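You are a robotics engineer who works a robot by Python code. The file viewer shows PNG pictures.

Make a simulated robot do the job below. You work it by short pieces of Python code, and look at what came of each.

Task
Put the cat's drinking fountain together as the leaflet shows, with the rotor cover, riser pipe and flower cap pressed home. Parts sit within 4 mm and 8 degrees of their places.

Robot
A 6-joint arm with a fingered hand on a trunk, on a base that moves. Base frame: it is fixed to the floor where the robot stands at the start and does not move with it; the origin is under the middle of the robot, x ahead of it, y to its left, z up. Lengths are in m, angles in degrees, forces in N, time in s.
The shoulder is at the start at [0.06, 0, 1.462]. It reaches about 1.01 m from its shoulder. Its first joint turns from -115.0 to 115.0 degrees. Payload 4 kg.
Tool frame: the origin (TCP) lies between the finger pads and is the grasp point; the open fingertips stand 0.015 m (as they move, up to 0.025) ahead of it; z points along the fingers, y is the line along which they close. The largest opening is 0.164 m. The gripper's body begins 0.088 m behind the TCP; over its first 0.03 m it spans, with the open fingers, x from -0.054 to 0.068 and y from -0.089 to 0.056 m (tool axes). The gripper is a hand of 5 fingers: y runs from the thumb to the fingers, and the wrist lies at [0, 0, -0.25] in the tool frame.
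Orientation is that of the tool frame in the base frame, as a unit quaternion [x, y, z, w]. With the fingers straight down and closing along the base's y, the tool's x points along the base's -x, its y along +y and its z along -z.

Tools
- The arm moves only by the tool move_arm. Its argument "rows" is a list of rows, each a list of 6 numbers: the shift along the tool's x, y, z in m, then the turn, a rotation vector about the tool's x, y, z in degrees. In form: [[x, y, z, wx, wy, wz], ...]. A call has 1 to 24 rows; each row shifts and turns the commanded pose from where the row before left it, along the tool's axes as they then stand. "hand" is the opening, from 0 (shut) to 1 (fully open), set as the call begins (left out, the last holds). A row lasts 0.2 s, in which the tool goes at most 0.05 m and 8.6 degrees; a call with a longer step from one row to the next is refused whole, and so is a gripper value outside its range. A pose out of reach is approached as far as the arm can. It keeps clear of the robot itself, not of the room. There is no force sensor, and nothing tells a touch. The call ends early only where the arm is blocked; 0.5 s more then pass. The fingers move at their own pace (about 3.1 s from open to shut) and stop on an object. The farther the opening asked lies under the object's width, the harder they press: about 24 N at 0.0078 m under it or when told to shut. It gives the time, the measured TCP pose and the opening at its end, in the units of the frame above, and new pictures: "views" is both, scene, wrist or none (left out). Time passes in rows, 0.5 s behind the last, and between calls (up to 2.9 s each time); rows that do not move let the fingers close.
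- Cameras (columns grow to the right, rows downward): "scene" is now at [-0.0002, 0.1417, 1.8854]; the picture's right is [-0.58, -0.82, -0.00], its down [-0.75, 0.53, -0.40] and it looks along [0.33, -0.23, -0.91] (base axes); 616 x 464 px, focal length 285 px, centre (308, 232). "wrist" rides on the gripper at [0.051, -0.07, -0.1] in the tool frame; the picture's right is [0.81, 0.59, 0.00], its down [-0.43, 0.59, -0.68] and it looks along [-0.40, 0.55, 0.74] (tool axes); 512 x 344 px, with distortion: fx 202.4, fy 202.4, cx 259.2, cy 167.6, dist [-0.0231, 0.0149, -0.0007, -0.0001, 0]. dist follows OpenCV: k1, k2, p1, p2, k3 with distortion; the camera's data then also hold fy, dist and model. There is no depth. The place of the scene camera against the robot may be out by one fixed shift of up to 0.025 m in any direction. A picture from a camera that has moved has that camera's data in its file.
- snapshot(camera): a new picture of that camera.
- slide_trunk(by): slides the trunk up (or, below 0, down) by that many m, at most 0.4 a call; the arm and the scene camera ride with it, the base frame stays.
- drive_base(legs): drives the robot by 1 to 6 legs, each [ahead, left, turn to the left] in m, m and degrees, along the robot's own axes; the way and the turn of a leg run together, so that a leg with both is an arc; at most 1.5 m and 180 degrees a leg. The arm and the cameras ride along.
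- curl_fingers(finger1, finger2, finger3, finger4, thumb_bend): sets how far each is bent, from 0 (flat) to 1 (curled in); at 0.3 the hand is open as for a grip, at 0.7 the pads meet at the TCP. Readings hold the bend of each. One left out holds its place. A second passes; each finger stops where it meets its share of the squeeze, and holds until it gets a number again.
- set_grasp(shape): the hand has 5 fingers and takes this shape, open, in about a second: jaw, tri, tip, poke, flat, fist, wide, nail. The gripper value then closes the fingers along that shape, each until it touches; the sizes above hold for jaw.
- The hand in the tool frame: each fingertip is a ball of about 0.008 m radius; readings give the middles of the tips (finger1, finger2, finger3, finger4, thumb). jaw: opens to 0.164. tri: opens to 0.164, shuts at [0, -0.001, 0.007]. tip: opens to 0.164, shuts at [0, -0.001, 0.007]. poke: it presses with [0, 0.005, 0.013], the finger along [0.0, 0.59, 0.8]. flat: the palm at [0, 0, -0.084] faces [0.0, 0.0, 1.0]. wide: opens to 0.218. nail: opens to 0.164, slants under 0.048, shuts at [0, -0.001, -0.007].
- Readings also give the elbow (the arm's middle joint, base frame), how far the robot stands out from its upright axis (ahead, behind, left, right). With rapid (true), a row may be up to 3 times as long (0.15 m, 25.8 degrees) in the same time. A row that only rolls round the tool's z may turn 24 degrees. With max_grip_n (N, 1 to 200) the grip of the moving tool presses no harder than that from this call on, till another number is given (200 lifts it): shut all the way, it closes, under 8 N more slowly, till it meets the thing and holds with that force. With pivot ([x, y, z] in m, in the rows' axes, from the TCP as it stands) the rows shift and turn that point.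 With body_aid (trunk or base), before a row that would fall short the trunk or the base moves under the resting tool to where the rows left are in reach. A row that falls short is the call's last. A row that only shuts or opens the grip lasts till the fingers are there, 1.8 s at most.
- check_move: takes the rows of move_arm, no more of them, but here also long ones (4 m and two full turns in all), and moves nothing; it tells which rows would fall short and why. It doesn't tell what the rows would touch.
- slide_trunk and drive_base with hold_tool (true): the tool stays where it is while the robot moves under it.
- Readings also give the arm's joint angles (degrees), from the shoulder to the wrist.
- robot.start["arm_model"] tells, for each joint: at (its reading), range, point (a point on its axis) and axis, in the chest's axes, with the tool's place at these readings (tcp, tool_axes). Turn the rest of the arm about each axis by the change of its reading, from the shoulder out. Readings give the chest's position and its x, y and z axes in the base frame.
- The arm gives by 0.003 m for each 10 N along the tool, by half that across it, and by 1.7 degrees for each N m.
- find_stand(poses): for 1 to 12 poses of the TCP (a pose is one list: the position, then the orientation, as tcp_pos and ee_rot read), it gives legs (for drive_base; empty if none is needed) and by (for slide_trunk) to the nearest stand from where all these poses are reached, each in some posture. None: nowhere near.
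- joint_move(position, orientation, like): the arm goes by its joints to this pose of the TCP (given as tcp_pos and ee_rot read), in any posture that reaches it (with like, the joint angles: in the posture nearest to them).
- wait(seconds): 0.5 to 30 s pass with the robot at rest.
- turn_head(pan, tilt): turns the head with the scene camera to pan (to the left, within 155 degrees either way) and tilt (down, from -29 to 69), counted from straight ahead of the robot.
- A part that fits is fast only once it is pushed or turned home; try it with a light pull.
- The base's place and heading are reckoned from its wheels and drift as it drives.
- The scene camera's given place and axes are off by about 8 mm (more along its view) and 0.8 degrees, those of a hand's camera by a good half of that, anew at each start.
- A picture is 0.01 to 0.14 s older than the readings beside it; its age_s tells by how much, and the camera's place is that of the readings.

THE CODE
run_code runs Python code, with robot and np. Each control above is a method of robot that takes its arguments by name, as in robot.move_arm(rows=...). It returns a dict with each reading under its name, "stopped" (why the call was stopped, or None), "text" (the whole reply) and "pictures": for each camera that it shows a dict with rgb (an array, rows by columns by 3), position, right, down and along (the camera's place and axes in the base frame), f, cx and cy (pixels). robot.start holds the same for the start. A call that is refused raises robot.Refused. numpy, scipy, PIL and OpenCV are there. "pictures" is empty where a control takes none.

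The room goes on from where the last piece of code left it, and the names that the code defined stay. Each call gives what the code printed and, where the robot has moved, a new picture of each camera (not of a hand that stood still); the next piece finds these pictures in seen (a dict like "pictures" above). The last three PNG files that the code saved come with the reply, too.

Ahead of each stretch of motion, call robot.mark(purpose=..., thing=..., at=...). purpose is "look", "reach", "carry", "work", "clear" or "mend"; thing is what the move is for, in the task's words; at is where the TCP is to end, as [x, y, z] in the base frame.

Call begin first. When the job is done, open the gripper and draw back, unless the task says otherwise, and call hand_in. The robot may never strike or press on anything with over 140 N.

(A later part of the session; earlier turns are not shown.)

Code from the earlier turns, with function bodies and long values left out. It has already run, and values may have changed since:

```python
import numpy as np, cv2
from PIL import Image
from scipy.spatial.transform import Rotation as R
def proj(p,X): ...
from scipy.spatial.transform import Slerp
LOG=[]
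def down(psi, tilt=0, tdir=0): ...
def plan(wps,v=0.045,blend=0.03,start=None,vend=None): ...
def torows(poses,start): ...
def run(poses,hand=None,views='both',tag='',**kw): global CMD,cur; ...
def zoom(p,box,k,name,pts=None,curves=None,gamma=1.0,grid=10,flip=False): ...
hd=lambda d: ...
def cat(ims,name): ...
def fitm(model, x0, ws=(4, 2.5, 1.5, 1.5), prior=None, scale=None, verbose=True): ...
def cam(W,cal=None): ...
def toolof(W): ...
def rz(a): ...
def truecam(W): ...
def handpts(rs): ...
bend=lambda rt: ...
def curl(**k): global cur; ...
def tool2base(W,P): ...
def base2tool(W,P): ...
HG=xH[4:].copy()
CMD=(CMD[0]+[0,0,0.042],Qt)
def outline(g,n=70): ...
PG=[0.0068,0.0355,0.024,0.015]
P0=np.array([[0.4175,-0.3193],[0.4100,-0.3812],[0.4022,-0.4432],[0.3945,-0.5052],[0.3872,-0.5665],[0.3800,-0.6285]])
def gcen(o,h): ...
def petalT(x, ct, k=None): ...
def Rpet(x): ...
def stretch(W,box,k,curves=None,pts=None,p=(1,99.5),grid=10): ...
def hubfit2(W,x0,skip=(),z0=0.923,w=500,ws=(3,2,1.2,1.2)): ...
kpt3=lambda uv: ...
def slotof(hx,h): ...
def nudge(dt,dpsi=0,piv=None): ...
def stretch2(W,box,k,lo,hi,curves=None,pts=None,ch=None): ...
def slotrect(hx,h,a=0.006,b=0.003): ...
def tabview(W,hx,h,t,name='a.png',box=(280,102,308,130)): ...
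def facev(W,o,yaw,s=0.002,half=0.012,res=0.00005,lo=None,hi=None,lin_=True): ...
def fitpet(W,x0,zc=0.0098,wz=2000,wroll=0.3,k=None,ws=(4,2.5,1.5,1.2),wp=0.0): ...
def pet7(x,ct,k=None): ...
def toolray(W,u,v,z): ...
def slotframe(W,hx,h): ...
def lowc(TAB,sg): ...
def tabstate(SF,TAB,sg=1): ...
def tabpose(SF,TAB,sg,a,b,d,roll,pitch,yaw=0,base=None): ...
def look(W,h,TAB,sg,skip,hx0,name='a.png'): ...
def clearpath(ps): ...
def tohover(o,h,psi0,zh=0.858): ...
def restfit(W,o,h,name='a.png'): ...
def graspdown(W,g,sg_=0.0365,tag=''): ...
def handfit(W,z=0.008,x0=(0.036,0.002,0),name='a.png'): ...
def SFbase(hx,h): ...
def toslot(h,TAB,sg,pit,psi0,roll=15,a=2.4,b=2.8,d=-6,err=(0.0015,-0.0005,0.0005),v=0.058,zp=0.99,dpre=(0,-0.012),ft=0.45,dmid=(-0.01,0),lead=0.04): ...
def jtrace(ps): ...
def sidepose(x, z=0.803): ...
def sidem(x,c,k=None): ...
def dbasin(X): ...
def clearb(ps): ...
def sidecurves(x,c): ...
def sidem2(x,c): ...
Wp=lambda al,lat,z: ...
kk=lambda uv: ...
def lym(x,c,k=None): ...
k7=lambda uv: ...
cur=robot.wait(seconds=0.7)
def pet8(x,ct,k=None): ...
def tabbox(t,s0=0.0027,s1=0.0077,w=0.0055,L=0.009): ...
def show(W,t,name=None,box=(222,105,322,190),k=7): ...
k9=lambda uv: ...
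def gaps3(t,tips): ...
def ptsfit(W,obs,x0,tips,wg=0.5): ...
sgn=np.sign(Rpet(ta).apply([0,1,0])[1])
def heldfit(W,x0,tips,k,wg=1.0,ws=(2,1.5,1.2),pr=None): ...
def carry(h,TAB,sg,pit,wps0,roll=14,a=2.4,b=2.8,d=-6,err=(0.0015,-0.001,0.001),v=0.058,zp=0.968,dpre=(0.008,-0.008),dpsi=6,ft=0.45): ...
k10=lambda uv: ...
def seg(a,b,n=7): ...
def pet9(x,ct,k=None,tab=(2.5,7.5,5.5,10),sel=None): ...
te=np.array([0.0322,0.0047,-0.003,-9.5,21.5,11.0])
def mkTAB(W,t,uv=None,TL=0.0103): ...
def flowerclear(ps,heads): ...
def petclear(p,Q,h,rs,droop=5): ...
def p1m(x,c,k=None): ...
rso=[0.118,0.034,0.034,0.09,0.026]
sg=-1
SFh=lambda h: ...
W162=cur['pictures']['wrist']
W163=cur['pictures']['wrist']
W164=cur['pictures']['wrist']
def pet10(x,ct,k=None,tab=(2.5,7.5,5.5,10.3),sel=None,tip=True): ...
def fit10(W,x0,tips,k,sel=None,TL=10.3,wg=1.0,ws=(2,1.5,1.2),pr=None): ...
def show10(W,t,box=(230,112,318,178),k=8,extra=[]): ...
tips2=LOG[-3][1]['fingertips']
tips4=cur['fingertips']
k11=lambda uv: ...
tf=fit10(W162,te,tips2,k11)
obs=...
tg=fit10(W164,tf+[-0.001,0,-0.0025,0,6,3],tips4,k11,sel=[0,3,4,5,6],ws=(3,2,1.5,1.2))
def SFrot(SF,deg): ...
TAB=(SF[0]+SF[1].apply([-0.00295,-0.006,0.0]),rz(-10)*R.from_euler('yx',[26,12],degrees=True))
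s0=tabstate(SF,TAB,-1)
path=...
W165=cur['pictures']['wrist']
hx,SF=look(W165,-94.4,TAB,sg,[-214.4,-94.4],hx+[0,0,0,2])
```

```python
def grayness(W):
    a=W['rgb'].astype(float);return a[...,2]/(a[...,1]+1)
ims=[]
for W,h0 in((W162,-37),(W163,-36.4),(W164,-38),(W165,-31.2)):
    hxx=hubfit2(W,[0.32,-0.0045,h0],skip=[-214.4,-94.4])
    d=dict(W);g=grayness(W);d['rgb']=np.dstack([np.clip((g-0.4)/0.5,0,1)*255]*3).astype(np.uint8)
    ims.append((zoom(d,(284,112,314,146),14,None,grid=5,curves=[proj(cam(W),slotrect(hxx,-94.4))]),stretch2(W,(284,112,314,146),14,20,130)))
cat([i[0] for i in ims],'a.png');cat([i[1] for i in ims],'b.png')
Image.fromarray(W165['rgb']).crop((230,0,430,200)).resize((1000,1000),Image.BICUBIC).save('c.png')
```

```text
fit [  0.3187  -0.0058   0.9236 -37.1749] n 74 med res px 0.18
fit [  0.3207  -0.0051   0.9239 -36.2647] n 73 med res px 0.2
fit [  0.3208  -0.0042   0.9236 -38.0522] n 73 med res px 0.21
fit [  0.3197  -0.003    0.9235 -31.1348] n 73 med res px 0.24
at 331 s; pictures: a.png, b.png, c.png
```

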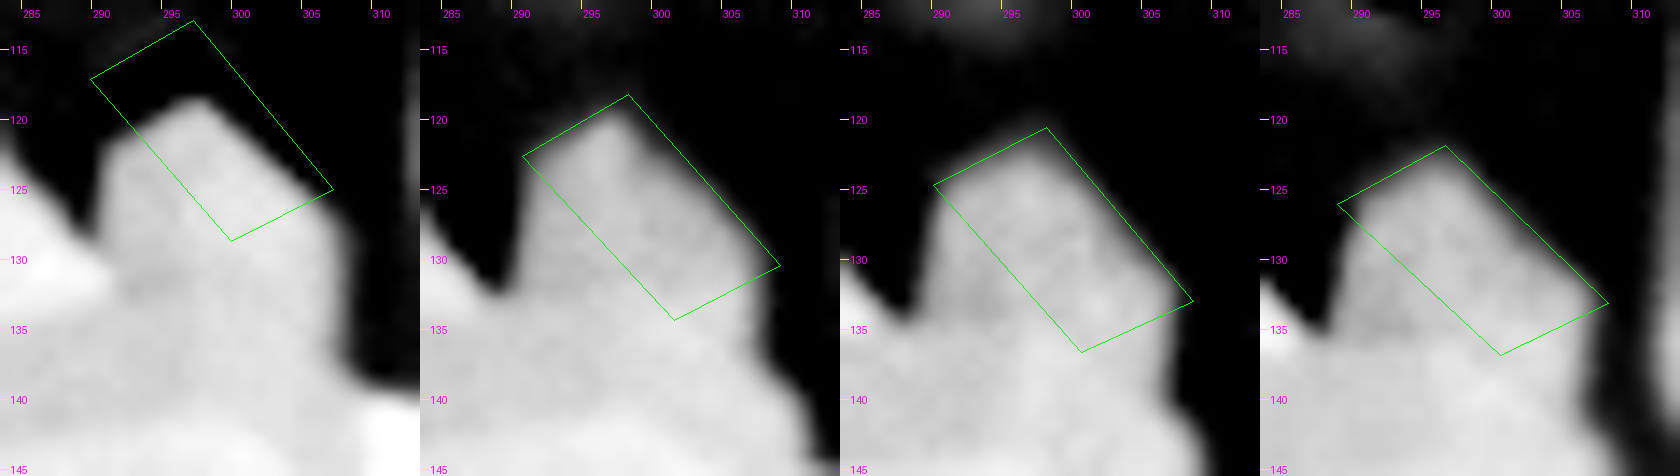

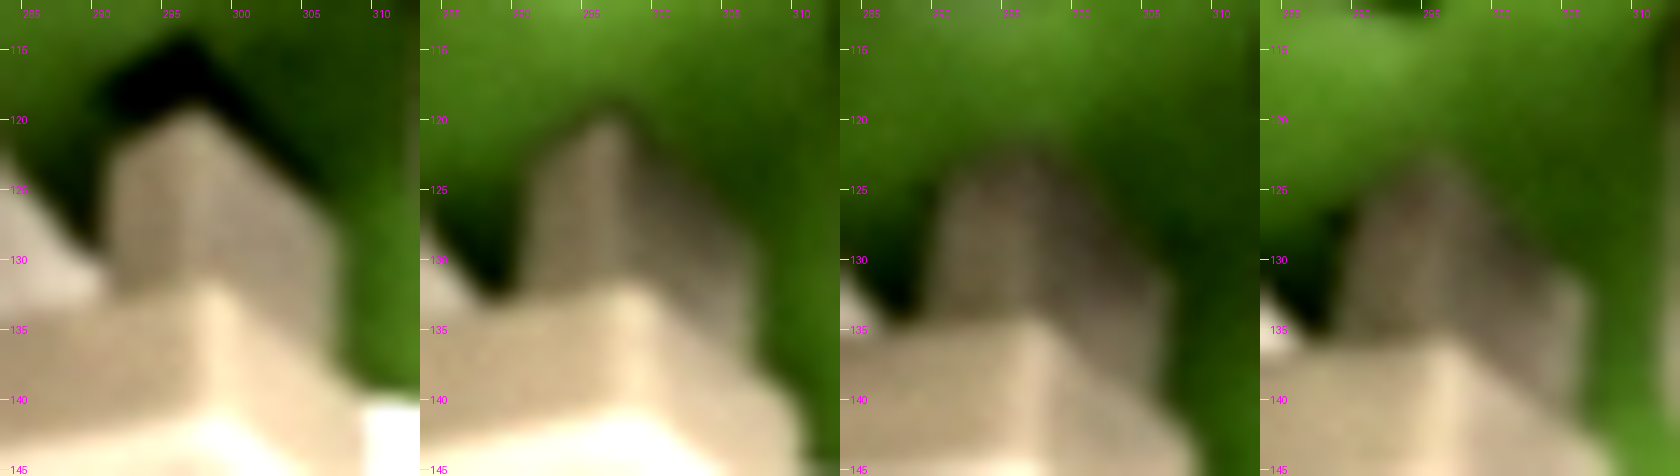

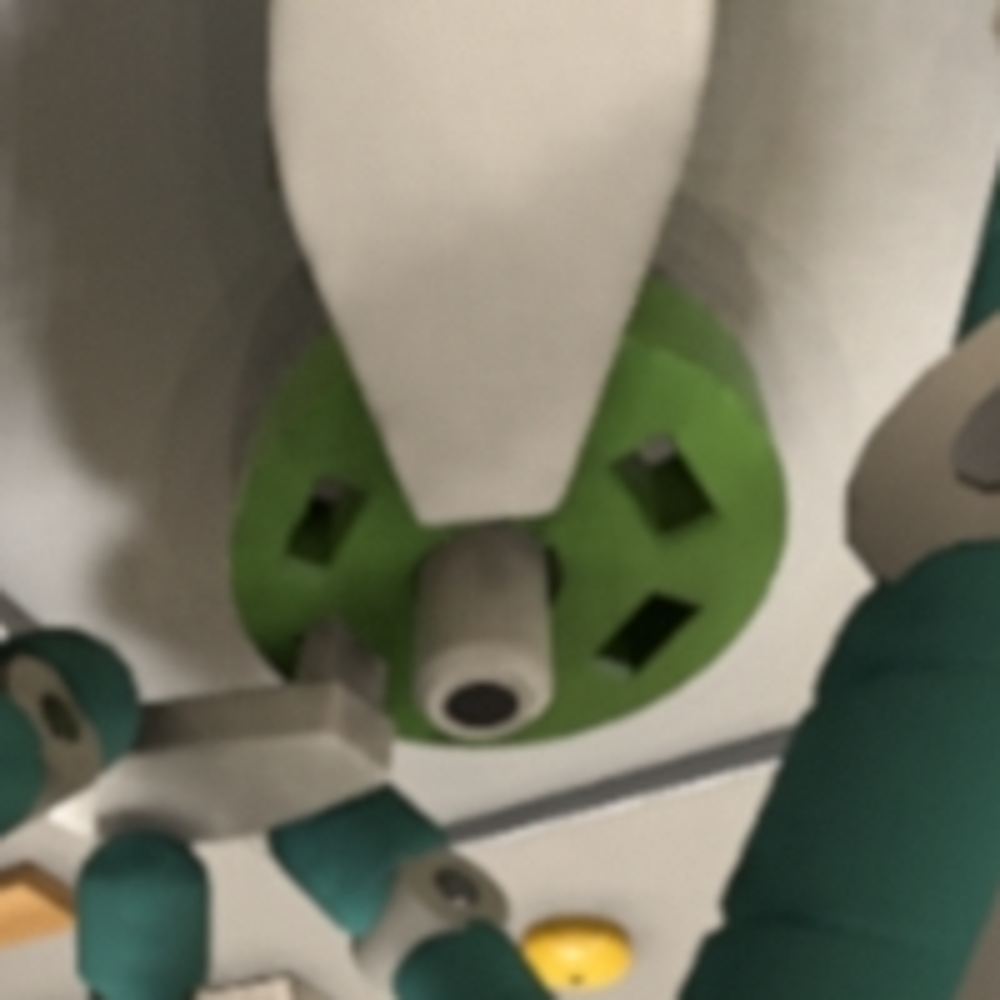

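```python
def fitrel(W,SFx,x0,k,dep=2.5,sel=(0,3,4,5,6),wd=1.0,ws=(2.5,2,1.5,1.2),TL=10.3):
    ct=truecam(W);C,M=SFx
    def prior(x):
        Lc=x[:3]+Rpet(x).apply([0.005,0,-0.008-TL/1000]);q=M.inv().apply(Lc-C)*1000
        return np.array([wd*1.5*q[0],wd*1.5*q[1],wd*0.3*(q[2]-dep)])
    t=fitm(lambda x:pet10(x,ct,k,(2.5,7.5,5.5,TL),sel),x0,ws=ws,prior=prior,verbose=True)
    T=mkTAB(W,t,TL=TL/1000);print(np.round(t*[1e3,1e3,1e3,1,1,1],1),tabstate(SFx,T,-1),np.round(prior(t),1));return t,T
k12=lambda uv:~(((uv[:,0]<260)&(uv[:,1]<158))|((uv[:,0]<238)&(uv[:,1]<162))|((uv[:,0]>247)&(uv[:,0]<270)&(uv[:,1]>160)))
ims=[]
for x0 in([0.031,0.003,-0.008,-11,28,13],[0.031,0.005,-0.005,-7,26,12],[0.032,0.001,-0.010,-14,30,15]):
    th,Th=fitrel(W165,SF,x0,k12)
    print(np.round(gaps3(th,cur['fingertips']),1).tolist())
    C,M=SF;vert=[proj(truecam(W165),np.array([C+M.apply([sx,sy,0]),C+M.apply([sx,sy,-0.02])])) for sx,sy in((-0.008,-0.006),(0.008,0.006))]
    ims.append(show10(W165,th,box=(232,115,314,172),k=7,extra=vert))
cat(ims[:2],'a.png');ims[2].save('b.png')
```

```text
fit [  0.031    0.0041  -0.0056 -10.7549  26.6989  11.8913] n 100 med res px 0.2
[ 31.    4.1  -5.6 -10.8  26.7  11.9] {'a': -0.15, 'b': -0.23, 'd': 4.99, 'pitch': 8.96, 'roll': 9.2, 'yaw': 0.98} [-1.   1.4  0.4]
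[[6.2, 13.4, 5.1], [-2.4, 9.5, -2.8]]
fit [  0.031    0.0041  -0.0056 -10.7525  26.6786  11.9185] n 100 med res px 0.21
[ 31.    4.1  -5.6 -10.8  26.7  11.9] {'a': -0.15, 'b': -0.23, 'd': 5.0, 'pitch': 8.94, 'roll': 9.23, 'yaw': 0.99} [-1.   1.4  0.4]
[[6.2, 13.4, 5.1], [-2.4, 9.5, -2.8]]
fit [  0.0309   0.0041  -0.0055 -11.0284  26.7936  11.6615] n 100 med res px 0.18
[ 30.9   4.1  -5.5 -11.   26.8  11.7] {'a': -0.19, 'b': -0.32, 'd': 5.07, 'pitch': 9.05, 'roll': 9.07, 'yaw': 0.65} [-1.1  1.5  0.4]
[[6.0, 13.7, 5.4], [-2.3, 9.6, -2.7]]
at 331 s; pictures: a.png, b.png
```

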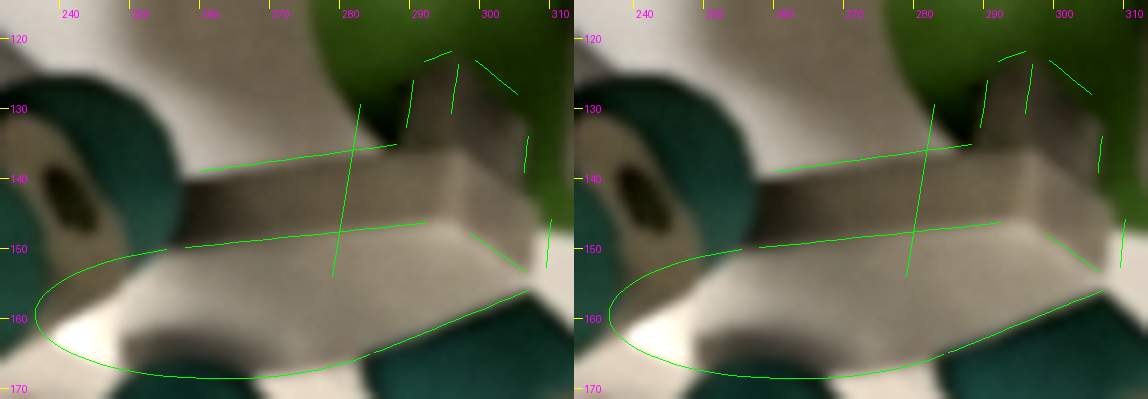

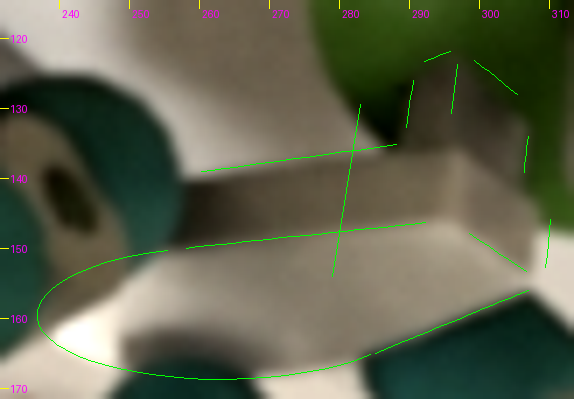

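```python
C,M=SF;Lh,Rh=Th
ray_=(Lh-truecam(W165)['position']);ray_/=np.linalg.norm(ray_)
TAB=(Lh-ray_*0.0015,Rh);s0=tabstate(SF,TAB,-1);print(s0)
path=[tabpose(SFrot(SF,r_),TAB,-1,*q,yaw=0.3) for r_,q in ((0,(s0['a']+0.2,0.6,s0['d']+0.0,5.5,6.5)),(-1,(s0['a']+0.4,0.7,s0['d']+0.6,2,4.5)),(-2.2,(s0['a']+0.5,0.7,s0['d']+2.2,0.5,4)),(-3,(s0['a']+0.5,0.7,s0['d']+3.8,0.5,4)))]
print(jtrace(path),flowerclear([CMD]+path,[-214.4]))
print(robot.check_move(rows=torows(path,CMD))['text'])
c=cam(W165)
print(petclear(*path[-1],-214.4+3,rso))
```

```text
{'a': 0.54, 'b': 0.43, 'd': 4.0, 'pitch': 9.05, 'roll': 9.07, 'yaw': 0.65}
[[134, 62, -23, -21], [134, 63, -26, -16], [134, 64, -28, -14], [134, 65, -27, -14]] [[14, 23, 5, 13], [8, 21, 6, 10], [3, 19, 5, 10], [0, 18, 4, 10], [-1, 18, 3, 10]]
every row is in reach
fingertips at the last pose, as now bent (base frame): [[0.301, 0.062, 0.9], [0.336, -0.043, 0.929], [0.321, -0.063, 0.94], [0.261, -0.125, 0.955], [0.297, -0.05, 0.928]]
(np.float64(11.4), [93.0, -30.0, -41.0], np.float64(9.6))
at 331 s; pictures: scene, wrist
```

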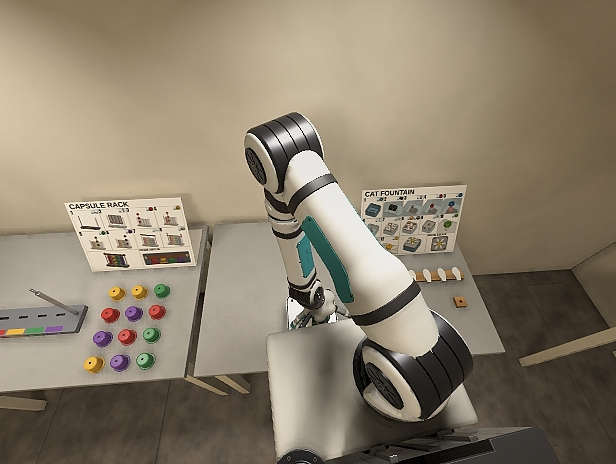

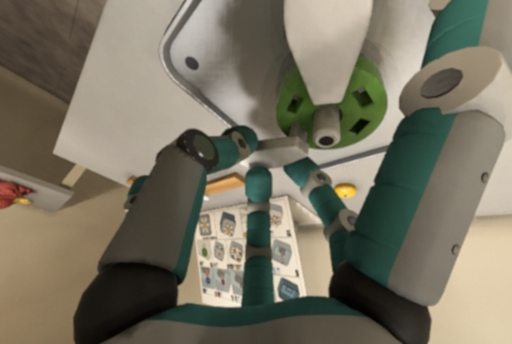

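```python
robot.mark(purpose='carry',thing='petal 2',at=path[-1][0].tolist())
run(path,views='wrist',tag='petal2 level')
W166=cur['pictures']['wrist'];print(np.round(np.array(cur['fingertips'])*1000,1))
hx,SF=look(W166,-94.4,TAB,sg,[-214.4,-94.4],hx+[0,0,0,-3])
cat([stretch(w,(222,105,322,190),7) for w in(W165,W166)],'b.png')
```

```text
t 332.1 tcp [ 0.3109 -0.0511  0.9388] err mm [ 4.  -2.1  0.9] rot err [-0.1 -0.2  0.3] w 0.1008 j [-33.7, 63.4, 0.0, 134.1, 65.1, -27.4, -14.7] chest z 1.4402 stopped None
[[112.1 -36.1 -10.4]
 [ 16.3  25.8  11.2]
 [ -9.2  13.2   5.4]
 [-86.1 -28.5   7.1]
 [  0.5 -10.1   4.9]]
fit [  0.3209  -0.003    0.9227 -31.7501] n 73 med res px 0.19
hub [  0.3209  -0.003    0.9227 -31.7501] state {'a': -0.12, 'b': 1.53, 'd': 6.62, 'pitch': 3.95, 'roll': 0.66, 'yaw': 2.59}
at 332 s; pictures: scene, wrist, a.png, b.png
```

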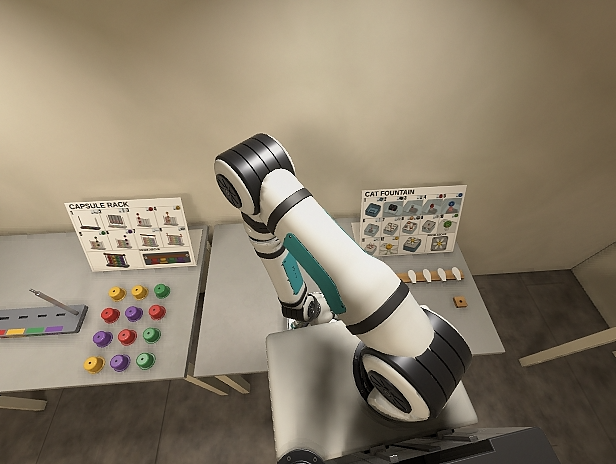

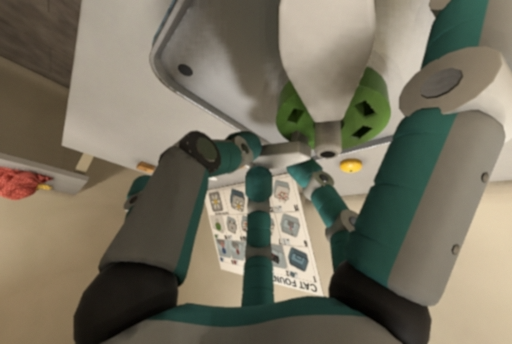

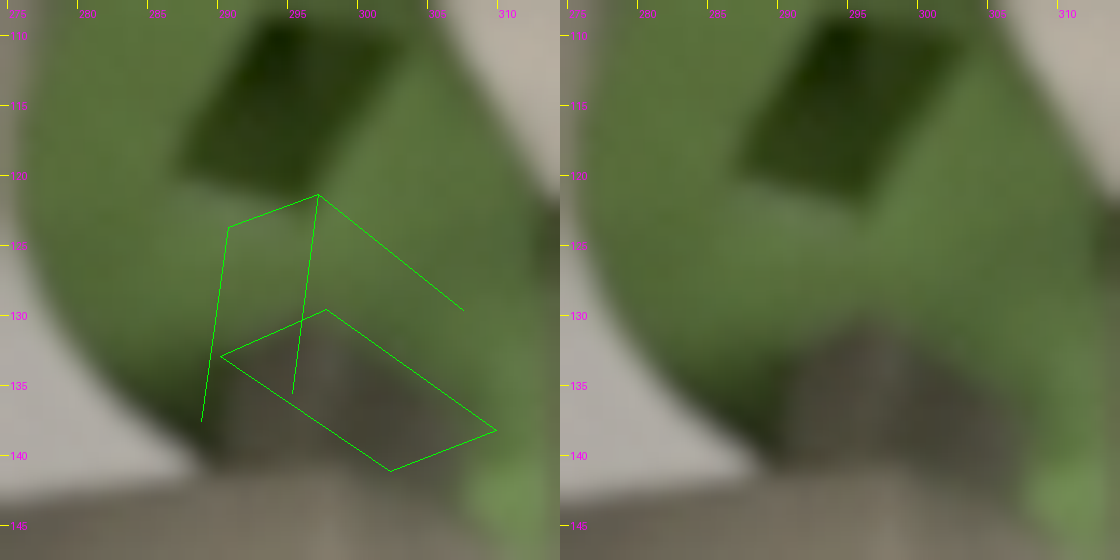

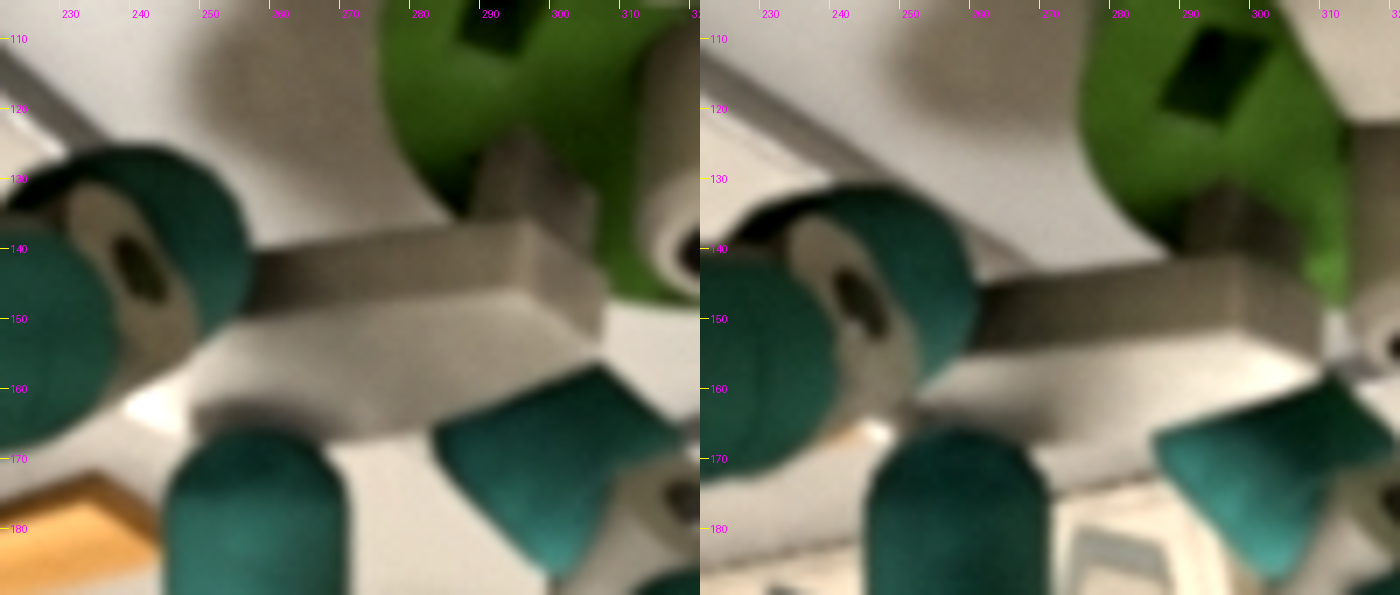

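```python
k13=lambda uv:~(((uv[:,0]<263)&(uv[:,1]<161))|((uv[:,0]<245)&(uv[:,1]<165))|((uv[:,0]>249)&(uv[:,0]<272)&(uv[:,1]>160))|((uv[:,0]>307)&(uv[:,1]>150)))
obs=[((0,-6.8*sgn,0),(298,151.7)),((0,6.8*sgn,0),(310,157.3)),((0,-6.8*sgn,-8),(299,140.7)),((0,6.8*sgn,-8),(310.5,147)),((26.7,-13.95*sgn,0),(263,155)),((26.7,-13.95*sgn,-8),(264,144.5)),((26.7,13.95*sgn,0),(286,166.5)),((59.5,0,0),(243,164.5))]
ti0=ptsfit(W166,obs,th,cur['fingertips'],wg=0.02)
ims=[]
for x0 in([0.031,0.007,-0.008,-15,30,20],[0.031,0.008,-0.006,-11,27,17]):
    ti,Ti=fitrel(W166,SF,x0,k13,dep=3,sel=(0,3,5,6),ws=(3,2,1.5,1.2))
    q=Rpet(ti).inv().apply(np.array(cur['fingertips'])-ti[:3]);print(np.round(q*1000,1).tolist(),np.round(gaps3(ti,cur['fingertips'])[0],1))
    ims.append(show10(W166,ti,box=(232,120,318,175),k=7))
cat(ims,'a.png')
stretch2(W166,(270,118,330,170),16,10,170).save('b.png')
```

```text
[27.5 17.1  5.7 -9.  26.  18.7] [ 1.3 -0.  -0.3  0.7  0.9 -0.2 -0.4  0.4 -1.  -0.4 -0.9 -0.2 -1.3 -1.1
  1.9  0.9 -0.2  0.1  0.1]
fit [  0.0307   0.0066  -0.0072 -19.8991  32.363   15.1494] n 85 med res px 0.17
[ 30.7   6.6  -7.2 -19.9  32.4  15.1] {'a': 0.9, 'b': 0.31, 'd': 6.21, 'pitch': 7.92, 'roll': 7.32, 'yaw': -3.93} [-0.1  0.2  0.6]
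[[-76.8, -12.8, -48.8], [24.7, 17.5, -1.3], [41.2, -3.8, 9.4], [100.3, -66.5, 24.7], [29.1, -21.9, -3.4]] [ 4.  14.2  7.3]
fit [  0.0308   0.0066  -0.0072 -19.776   32.3374  15.1813] n 87 med res px 0.17
[ 30.8   6.6  -7.2 -19.8  32.3  15.2] {'a': 0.9, 'b': 0.26, 'd': 6.22, 'pitch': 7.91, 'roll': 7.3, 'yaw': -3.81} [-0.1  0.3  0.7]
[[-76.8, -13.1, -48.8], [24.6, 17.5, -1.3], [41.2, -3.8, 9.4], [100.4, -66.3, 24.8], [29.2, -21.9, -3.4]] [ 4.  14.2  7.3]
at 332 s; pictures: a.png, b.png
```

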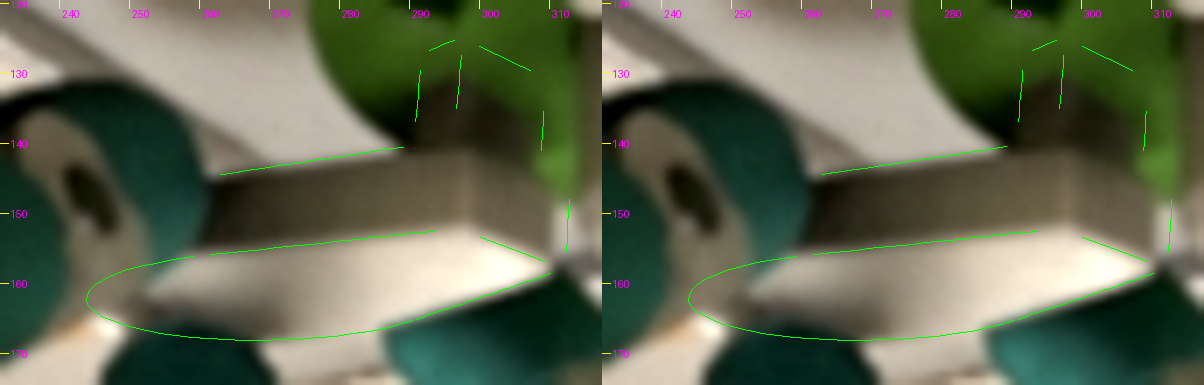

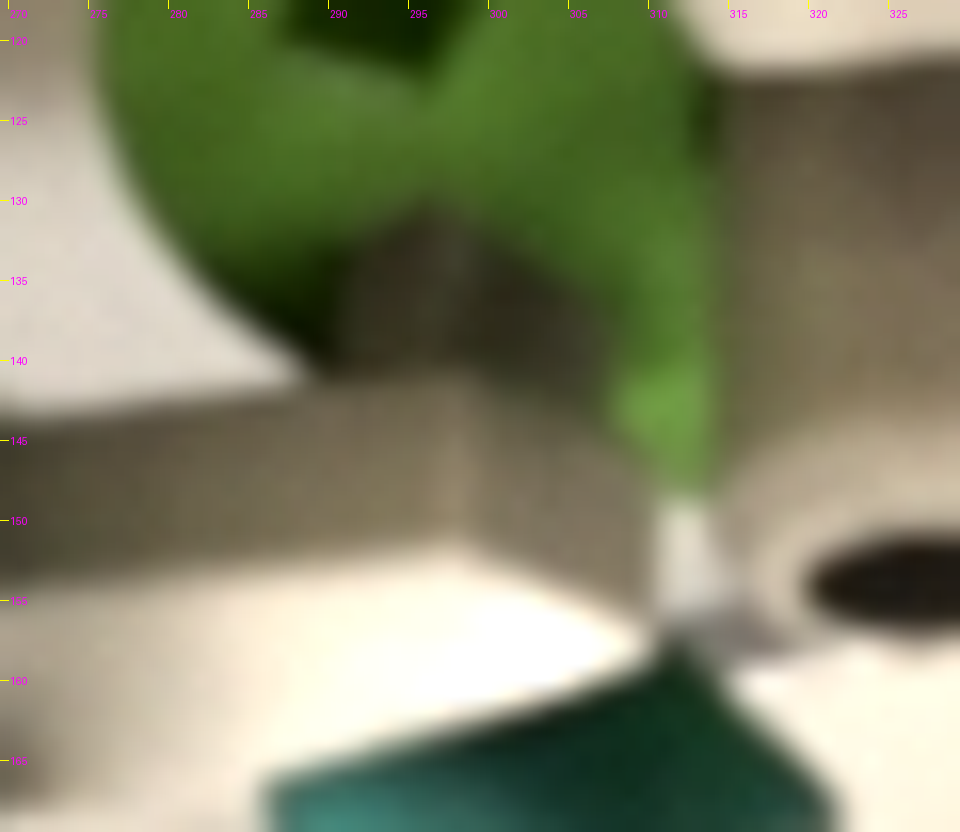

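```python
p,Q=CMD
for r2 in(0.030,0.034,0.04):
    X=toolof(W166)[0]+Q.apply([r2*0.588,r2*0.809,0.007]);print(r2,np.round(X,4),round(np.linalg.norm(X[:2]-hx[:2])*1000,1))
robot.mark(purpose='clear',thing='petal 2',at=CMD[0].tolist())
curl(finger2=bend(0.036),finger3=bend(0.031),thumb_bend=bend(0.029))
W167=robot.snapshot(camera='wrist')['pictures']['wrist']
cat([stretch(w,(222,105,322,190),7) for w in(W166,W167)],'b.png')
```

```text
0.03 [ 0.3386 -0.0408  0.9323] 41.8
0.034 [ 0.3423 -0.0392  0.9323] 42.1
0.04 [ 0.3479 -0.0369  0.9322] 43.4
t 333.4 bend [0.0, 0.54, 0.62, 0.3, 0.61] tips r [117.8  39.2  26.1  90.7  24.7] z [-10.4  10.4   6.    7.1   4.6]
at 333 s; pictures: scene, wrist, b.png
```

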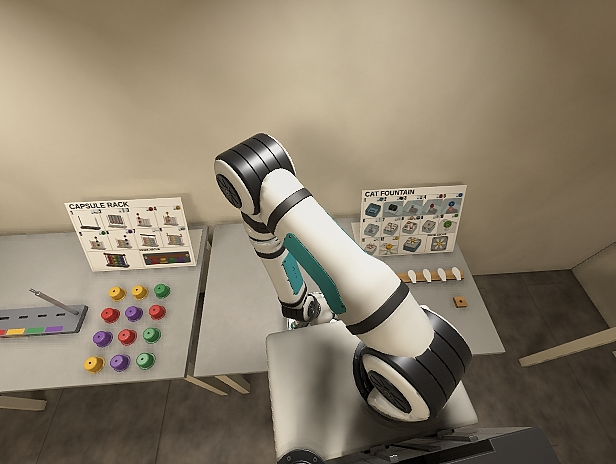

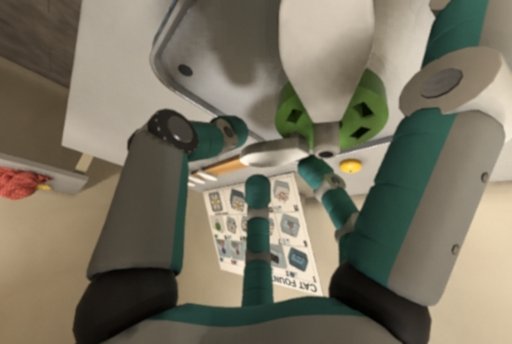

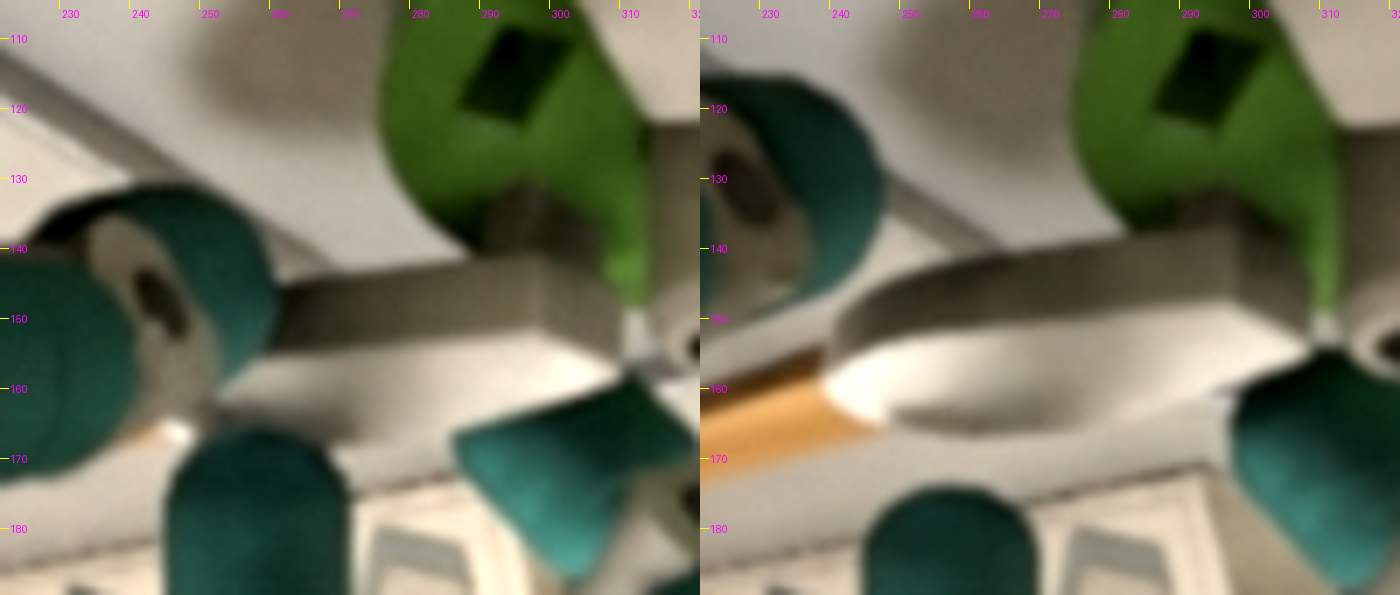

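```python
hx=hubfit2(W167,[0.3209,-0.003,-31.7],skip=[-214.4,-94.4]);SF=slotframe(W167,hx,-94.4)
k14=lambda uv:~((uv[:,0]>303)&(uv[:,1]>152))
tj,Tj=fitrel(W167,SF,ti+[-0.0005,-0.0005,0.003,5,0,-2],k14,dep=7,sel=(5,),ws=(3,2,1.5,1.2),TL=12)
show10(W167,tj,box=(232,120,318,175),k=10).save('a.png')
print(tool2base(W167,tj[:3]),hx)
HX=np.array([0.3205,-0.0042,0.9235,-31.8])
h2=slotof(HX,-94.4)[1];Qp=down(h2)
F2=np.array([0.036*0.588+0.001,0.036*0.809+0.001,0.007])
pt=np.r_[HX[:2],0]+rz(h2).apply([0.0215,0,0])
pp=lambda z,Q=Qp,dr=0:(pt+[0,0,z+0.008]+rz(h2).apply([dr,0,0])-Q.apply(F2),Q)
Qc=CMD[1];sl=Slerp([0,1],R.concatenate([Qc,Qp]))
f2now=CMD[0]+Qc.apply(F2);print('f2',f2now,pt)
def f2pose(X,Q): return (np.array(X)-Q.apply(F2),Q)
ps=[f2pose(f2now+[0,0,0.008],sl(0.05)),f2pose(f2now+[0,0,0.021],sl(0.3)),f2pose(0.5*(f2now+pt)*[1,1,0]+[0,0,0.955],sl(0.58)),pp(0.945,sl(0.85),0.002),pp(0.939),pp(0.934),pp(0.931)]
RS=[0.118,0.037,0.032,0.09,0.03]
print(jtrace(ps),np.round(np.linalg.norm(np.array(torows(ps,CMD))[:,3:],axis=1),1))
P,Rr=handpts(RS)
for p,Q in ps:
    X=p+Q.apply(P);r=np.linalg.norm(X[:,:2]-HX[:2],axis=1)
    print(np.round(p,4),'pipe',round(1000*(np.hypot(np.maximum(r-0.007,0),np.maximum(X[:,2]-0.941,0))-Rr).min(),1),'p1',petclear(p,Q,-214.4,RS)[:2],'p2',petclear(p-[0,0,0.003],Q,-94.4,RS,droop=8)[:2])
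```

```text
fit [  0.3208  -0.0034   0.9227 -32.3858] n 73 med res px 0.2
fit [  0.0311   0.0058  -0.0047 -14.1725  28.8071  15.879 ] n 97 med res px 0.15
[ 31.1   5.8  -4.7 -14.2  28.8  15.9] {'a': 0.34, 'b': 0.47, 'd': 10.04, 'pitch': 5.31, 'roll': 5.79, 'yaw': 0.75} [-0.2  0.2  0.7]
[ 0.3223 -0.0203  0.9337] [  0.3208  -0.0034   0.9227 -32.3858]
f2 [ 0.3424 -0.0371  0.9312] [ 0.3198 -0.0257  0.    ]
[[136, 62, -27, -14], [139, 49, -24, -11], [141, 31, -21, -2], [142, 11, -19, 7], [141, 0, -18, 12], [140, 0, -18, 12], [140, 0, -18, 12]] [1.4 6.9 7.7 7.4 4.1 0.  0. ]
[ 0.3071 -0.0495  0.946 ] pipe 23.4 p1 (np.float64(16.8), [97.0, -32.0, -35.0]) p2 (np.float64(4.5), [22.0, 30.0, 6.0])
[ 0.3081 -0.0518  0.9595] pipe 26.6 p1 (np.float64(20.1), [111.0, -36.0, -13.0]) p2 (np.float64(14.3), [22.0, 30.0, 6.0])
[ 0.2981 -0.0488  0.9624] pipe 18.8 p1 (np.float64(27.3), [112.0, -36.0, -10.0]) p2 (np.float64(13.2), [22.0, 30.0, 6.0])
[ 0.2881 -0.0476  0.9602] pipe 13.3 p1 (np.float64(28.8), [22.0, 30.0, 6.0]) p2 (np.float64(10.6), [22.0, 30.0, 6.0])
[ 0.289  -0.0469  0.954 ] pipe 8.4 p1 (np.float64(24.3), [22.0, 30.0, 6.0]) p2 (np.float64(4.4), [22.0, 30.0, 6.0])
[ 0.289  -0.0469  0.949 ] pipe 6.0 p1 (np.float64(22.3), [22.0, 30.0, 6.0]) p2 (np.float64(-0.6), [22.0, 30.0, 6.0])
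[ 0.289  -0.0469  0.946 ] pipe 4.7 p1 (np.float64(21.4), [22.0, 30.0, 6.0]) p2 (np.float64(-3.6), [22.0, 30.0, 6.0])
at 333 s; pictures: a.png
```

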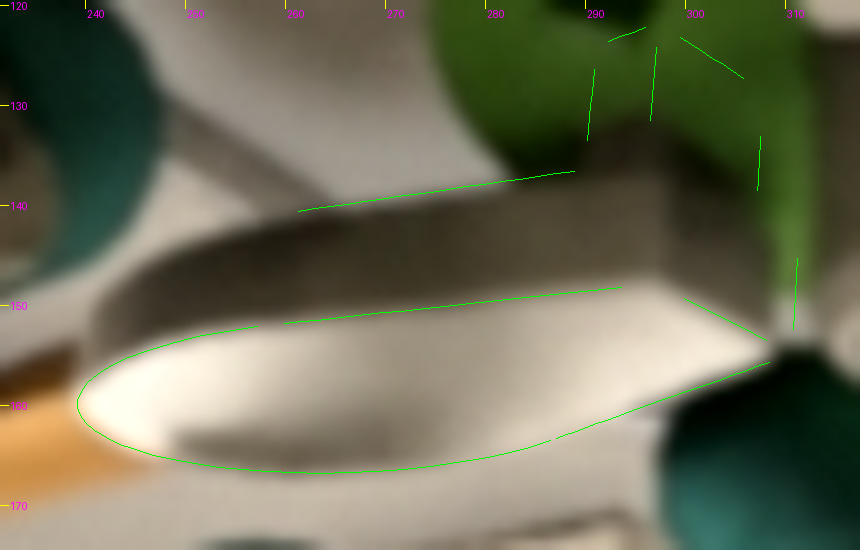

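```python
print([ (t,np.round(np.array(c['fingertips'])[[1,2,4]]*1000,1).tolist()) for t,c in LOG if t=='petal2 over slot'])
def tohover2(o,h,first,zh=0.852,v=0.058):
    g=gcen(o,h)+rz(h).apply([0,-0.0015,0])-[0.002,-0.001,0]
    p1,Q1=first[-1];psi1=hd(Q1.apply([-1,0,0]))
    while psi1>120: psi1-=360
    wps=first+[(np.r_[0.45*p1[:2]+0.55*g[:2]+[-0.01,0],0.96],down(0.35*psi1+0.65*h)),(np.r_[g[:2]+[-0.006,0.012],0.895],down(h)),(np.r_[g[:2],zh],down(h))]
    return plan(wps,v=v,blend=0.02,vend=0.012)
p,Q=CMD
first=[(p+[0,0,0.014],Q),(p+[0.003,-0.012,0.038],sl(0.6)),(np.array([0.325,-0.11,0.985]),down(-80))]
ps=[(p+[0,0,0.007],Q)]+tohover2(P0[2],-6.3,first)
print(len(ps),clearpath(ps),jtrace(ps));print([petclear(p,Q,-214.4,RS)[0] for p,Q in ps[:6]],[petclear(p,Q,-94.4,RS)[0] for p,Q in ps[:6]])
print(robot.check_move(rows=torows(ps,CMD))['text'])
```

```text
[('petal2 over slot', [[12.4, 15.2, 6.7], [-10.6, 9.4, 5.4], [0.8, -11.8, 7.0]]), ('petal2 over slot', [[15.9, 24.5, 9.9], [-13.8, 22.2, 9.9], [0.2, -13.0, 8.2]])]
16 (37, 12) [[135, 65, -27, -15], [138, 59, -26, -14], [141, 39, -21, -9], [142, 22, -17, -11], [141, 7, -12, -15], [139, 0, -9, -25], [136, 0, -6, -41], [132, -1, -4, -56], [128, -3, -1, -69], [123, 1, 2, -87], [116, 0, 6, -99], [106, 0, 11, -111], [96, 0, 16, -123], [89, 0, 18, -127], [85, 0, 18, -128], [83, 0, 19, -128]]
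[np.float64(16.6), np.float64(18.3), np.float64(24.6), np.float64(37.9), np.float64(51.6), np.float64(67.2)] [np.float64(5.5), np.float64(14.5), np.float64(26.9), np.float64(36.0), np.float64(44.2), np.float64(54.4)]
every row is in reach
fingertips at the last pose, as now bent (base frame): [[0.324, -0.471, 0.862], [0.42, -0.413, 0.841], [0.456, -0.428, 0.847], [0.522, -0.485, 0.845], [0.437, -0.471, 0.847]]
at 333 s; pictures: scene, wrist
```

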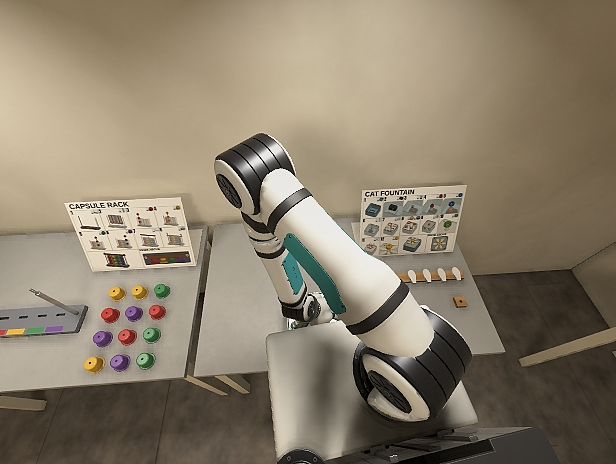

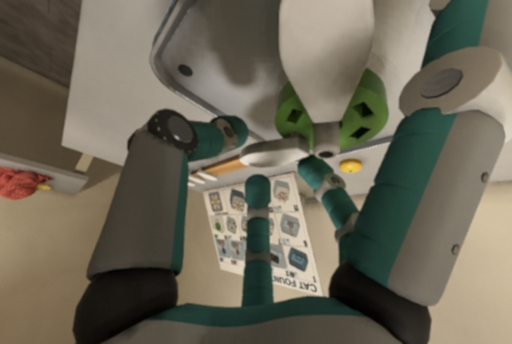

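```python
robot.mark(purpose='reach',thing='petal 3',at=ps[-1][0].tolist())
run(ps,views='both',tag='petal3 hover',rapid=True,max_grip_n=7)
print(cur['shape'],cur['bend'],np.round(np.array(cur['fingertips'])*1000,1).tolist())
W168=cur['pictures']['wrist']
g3=restfit(W168,P0[2],-6.3)
x=fitm(lambda x:petalT(x,truecam(W168),lambda uv:uv[:,1]<100),[0.037,-0.060,0.029,0],ws=(5,3,1.5,1.2),verbose=False);print('P4 in tool',np.round(x*[1000,1000,1000,1],2),toolof(W168)[0],CMD[0])
zoom(cur['pictures']['scene'],(280,285,345,335),12,'s.png')
```

```text
t 337.8 tcp [ 0.4395 -0.4475  0.8533] err mm [3.2 0.2 1.3] rot err [ 0.   0.1 -0. ] w 0.0977 j [43.2, 78.1, 0.0, 83.3, -0.1, 18.7, -126.8] chest z 1.44 stopped None
fingers [0.0, 0.56, 0.58, 0.3, 0.59] [[112.1, -36.1, -10.4], [21.3, 30.4, 6.5], [-18.9, 25.8, 5.5], [-86.1, -28.5, 7.1], [0.3, -29.5, 6.1]]
fit [ 0.4019 -0.4428 -6.0316] n 116 med res px 0.15
P4 in tool [ 36.67 -61.74  29.57  -0.2 ] [ 0.4376 -0.447   0.8534] [ 0.4363 -0.4477  0.852 ]
at 338 s; pictures: scene, wrist, a.png, s.png
```

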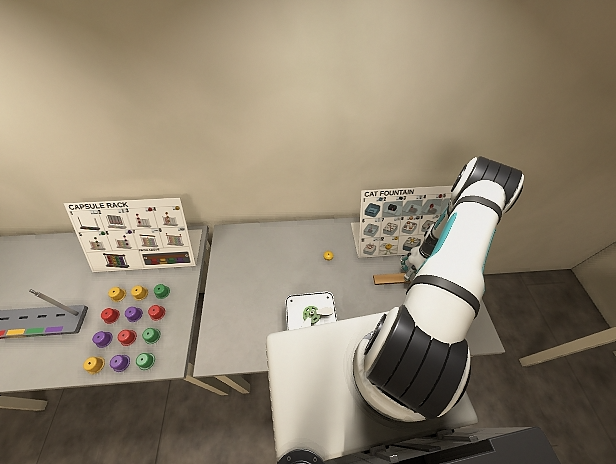

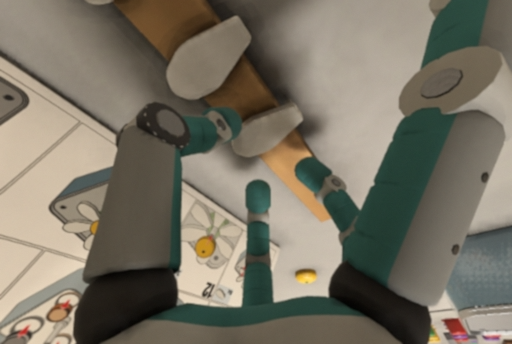

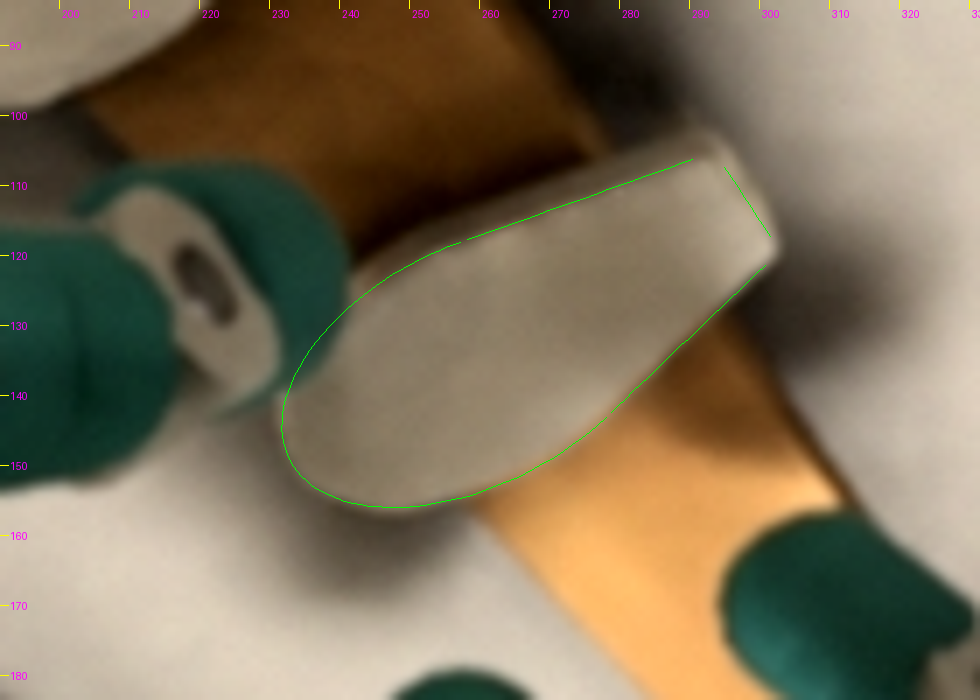

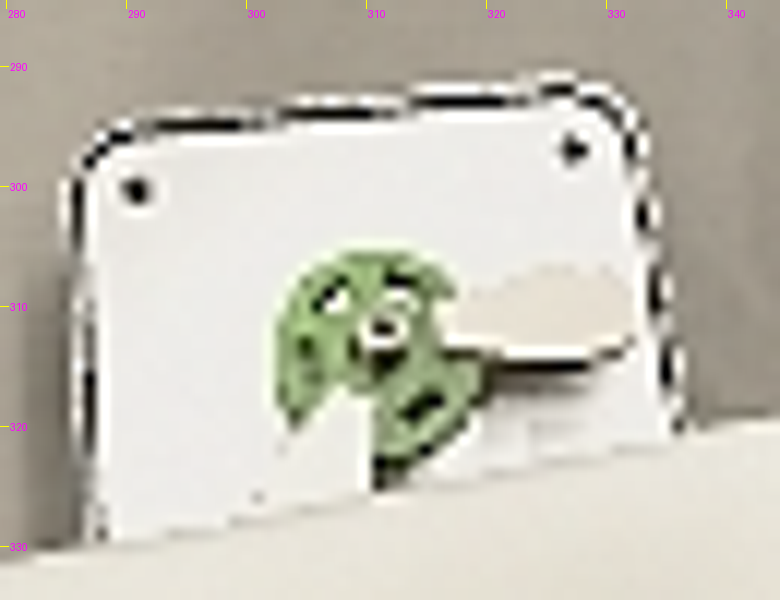

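```python
def downrel(W,g,zs,tag,s=0.036,y=0.0013,zt=0.0078):
    o=base2tool(W,[g[0],g[1],0.823]);print('origin in tool',np.round(o*1e3,1))
    p,Q=CMD;d=Q.apply([o[0]-s,o[1]-y,zs-zt]);Q2=down(g[2])
    ps=[(p+d*[f1,f1,f2],Q2) for f1,f2 in((0.8,0.4),(1,0.78),(1,0.95),(1,1))]
    return run(ps,views='wrist',tag=tag)
def nbr(W,z0=0.008):
    x=fitm(lambda x:petalT(x,truecam(W),lambda uv:uv[:,1]<100),[0.037,-0.061,z0,0],ws=(5,3,1.5,1.2),verbose=False);print('neighbour in tool',np.round(x*[1000,1000,1000,1],2));return x
robot.mark(purpose='reach',thing='petal 3',at=(gcen(g3,g3[2])+[0,0,0.831]).tolist())
downrel(W168,g3,0.0298,'petal3 down')
W169=cur['pictures']['wrist'];nbr(W169)
x=fitm(lambda x:petalT(x,truecam(W169)),[0.036,0.001,0.008,0],ws=(4,2.5,1.5,1.2));print(np.round(x*[1e3,1e3,1e3,1],2),toolof(W169)[0])
```

```text
origin in tool [35.9  0.2 30.5]
t 339.1 tcp [ 0.4393 -0.4484  0.8296] err mm [ 3.   0.4 -0.4] rot err [0.1 0.2 0.2] w 0.0977 j [43.3, 81.8, 0.0, 79.7, -0.2, 18.7, -127.4] chest z 1.44 stopped None
neighbour in tool [ 37.54 -60.54   6.4    0.17]
fit [0.0359 0.0016 0.0073 0.2789] n 115 med res px 0.12
[35.93  1.61  7.28  0.28] [ 0.4368 -0.4477  0.8297]
at 339 s; pictures: scene, wrist
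```

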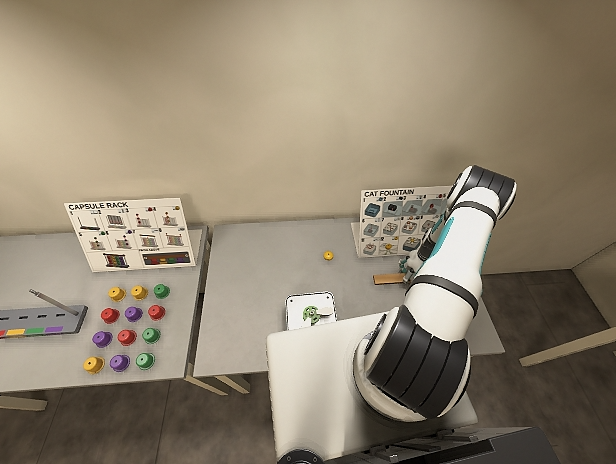

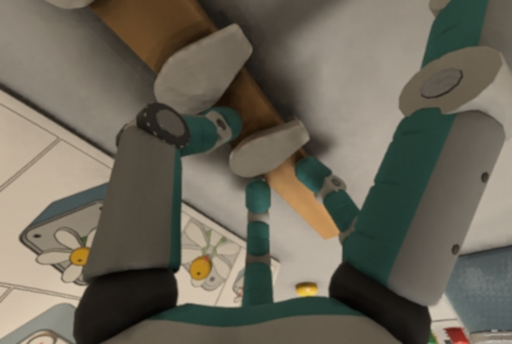

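```python
p,Q=CMD
run([(p+[0,0,0.0014],Q)],views='wrist',tag='petal3 trim')
W170=cur['pictures']['wrist'];nbr(W170)
curl(finger2=bend(0.017),finger3=bend(0.017),thumb_bend=bend(0.013))
cur=robot.wait(seconds=0.8);print(cur['time'],cur['bend'],np.round(np.array(cur['fingertips'])[[1,2,4]]*1000,1).tolist(),cur['tcp_pos'])
W171=robot.snapshot(camera='wrist')['pictures']['wrist'];nb=nbr(W171)
t=handfit(W171,z=nb[2]+0.0005);print(t,np.round(gaps3(t,cur['fingertips']),1).tolist())
```

```text
t 339.5 tcp [ 0.4392 -0.4484  0.8303] err mm [ 2.9  0.4 -1.1] rot err [0.1 0.2 0.2] w 0.0977 j [43.2, 81.4, 0.0, 80.1, -0.2, 18.6, -127.3] chest z 1.44 stopped None
neighbour in tool [ 37.44 -61.14   8.32   0.17]
t 340.8 bend [0.0, 0.58, 0.6, 0.3, 0.66] tips r [117.8  31.9  27.5  90.7  19.5] z [-10.4   9.    8.3   7.1   8.6]
341.6 [0.0, 0.58, 0.6, 0.3, 0.67] [[17.5, 26.0, 9.0], [-14.9, 22.8, 9.6], [0.7, -14.0, 6.9]] [0.4392, -0.4492, 0.833]
neighbour in tool [ 37.73 -60.12   8.94   0.15]
fit [ 0.0371  0.0034 -1.131 ] n 52 med res px 0.39
[ 0.0371  0.0034  0.0094 -1.131   0.      0.    ] [[9.7, 6.8, 4.0], [0.4, -0.2, 2.5]]
at 342 s; pictures: scene, wrist, a.png
```

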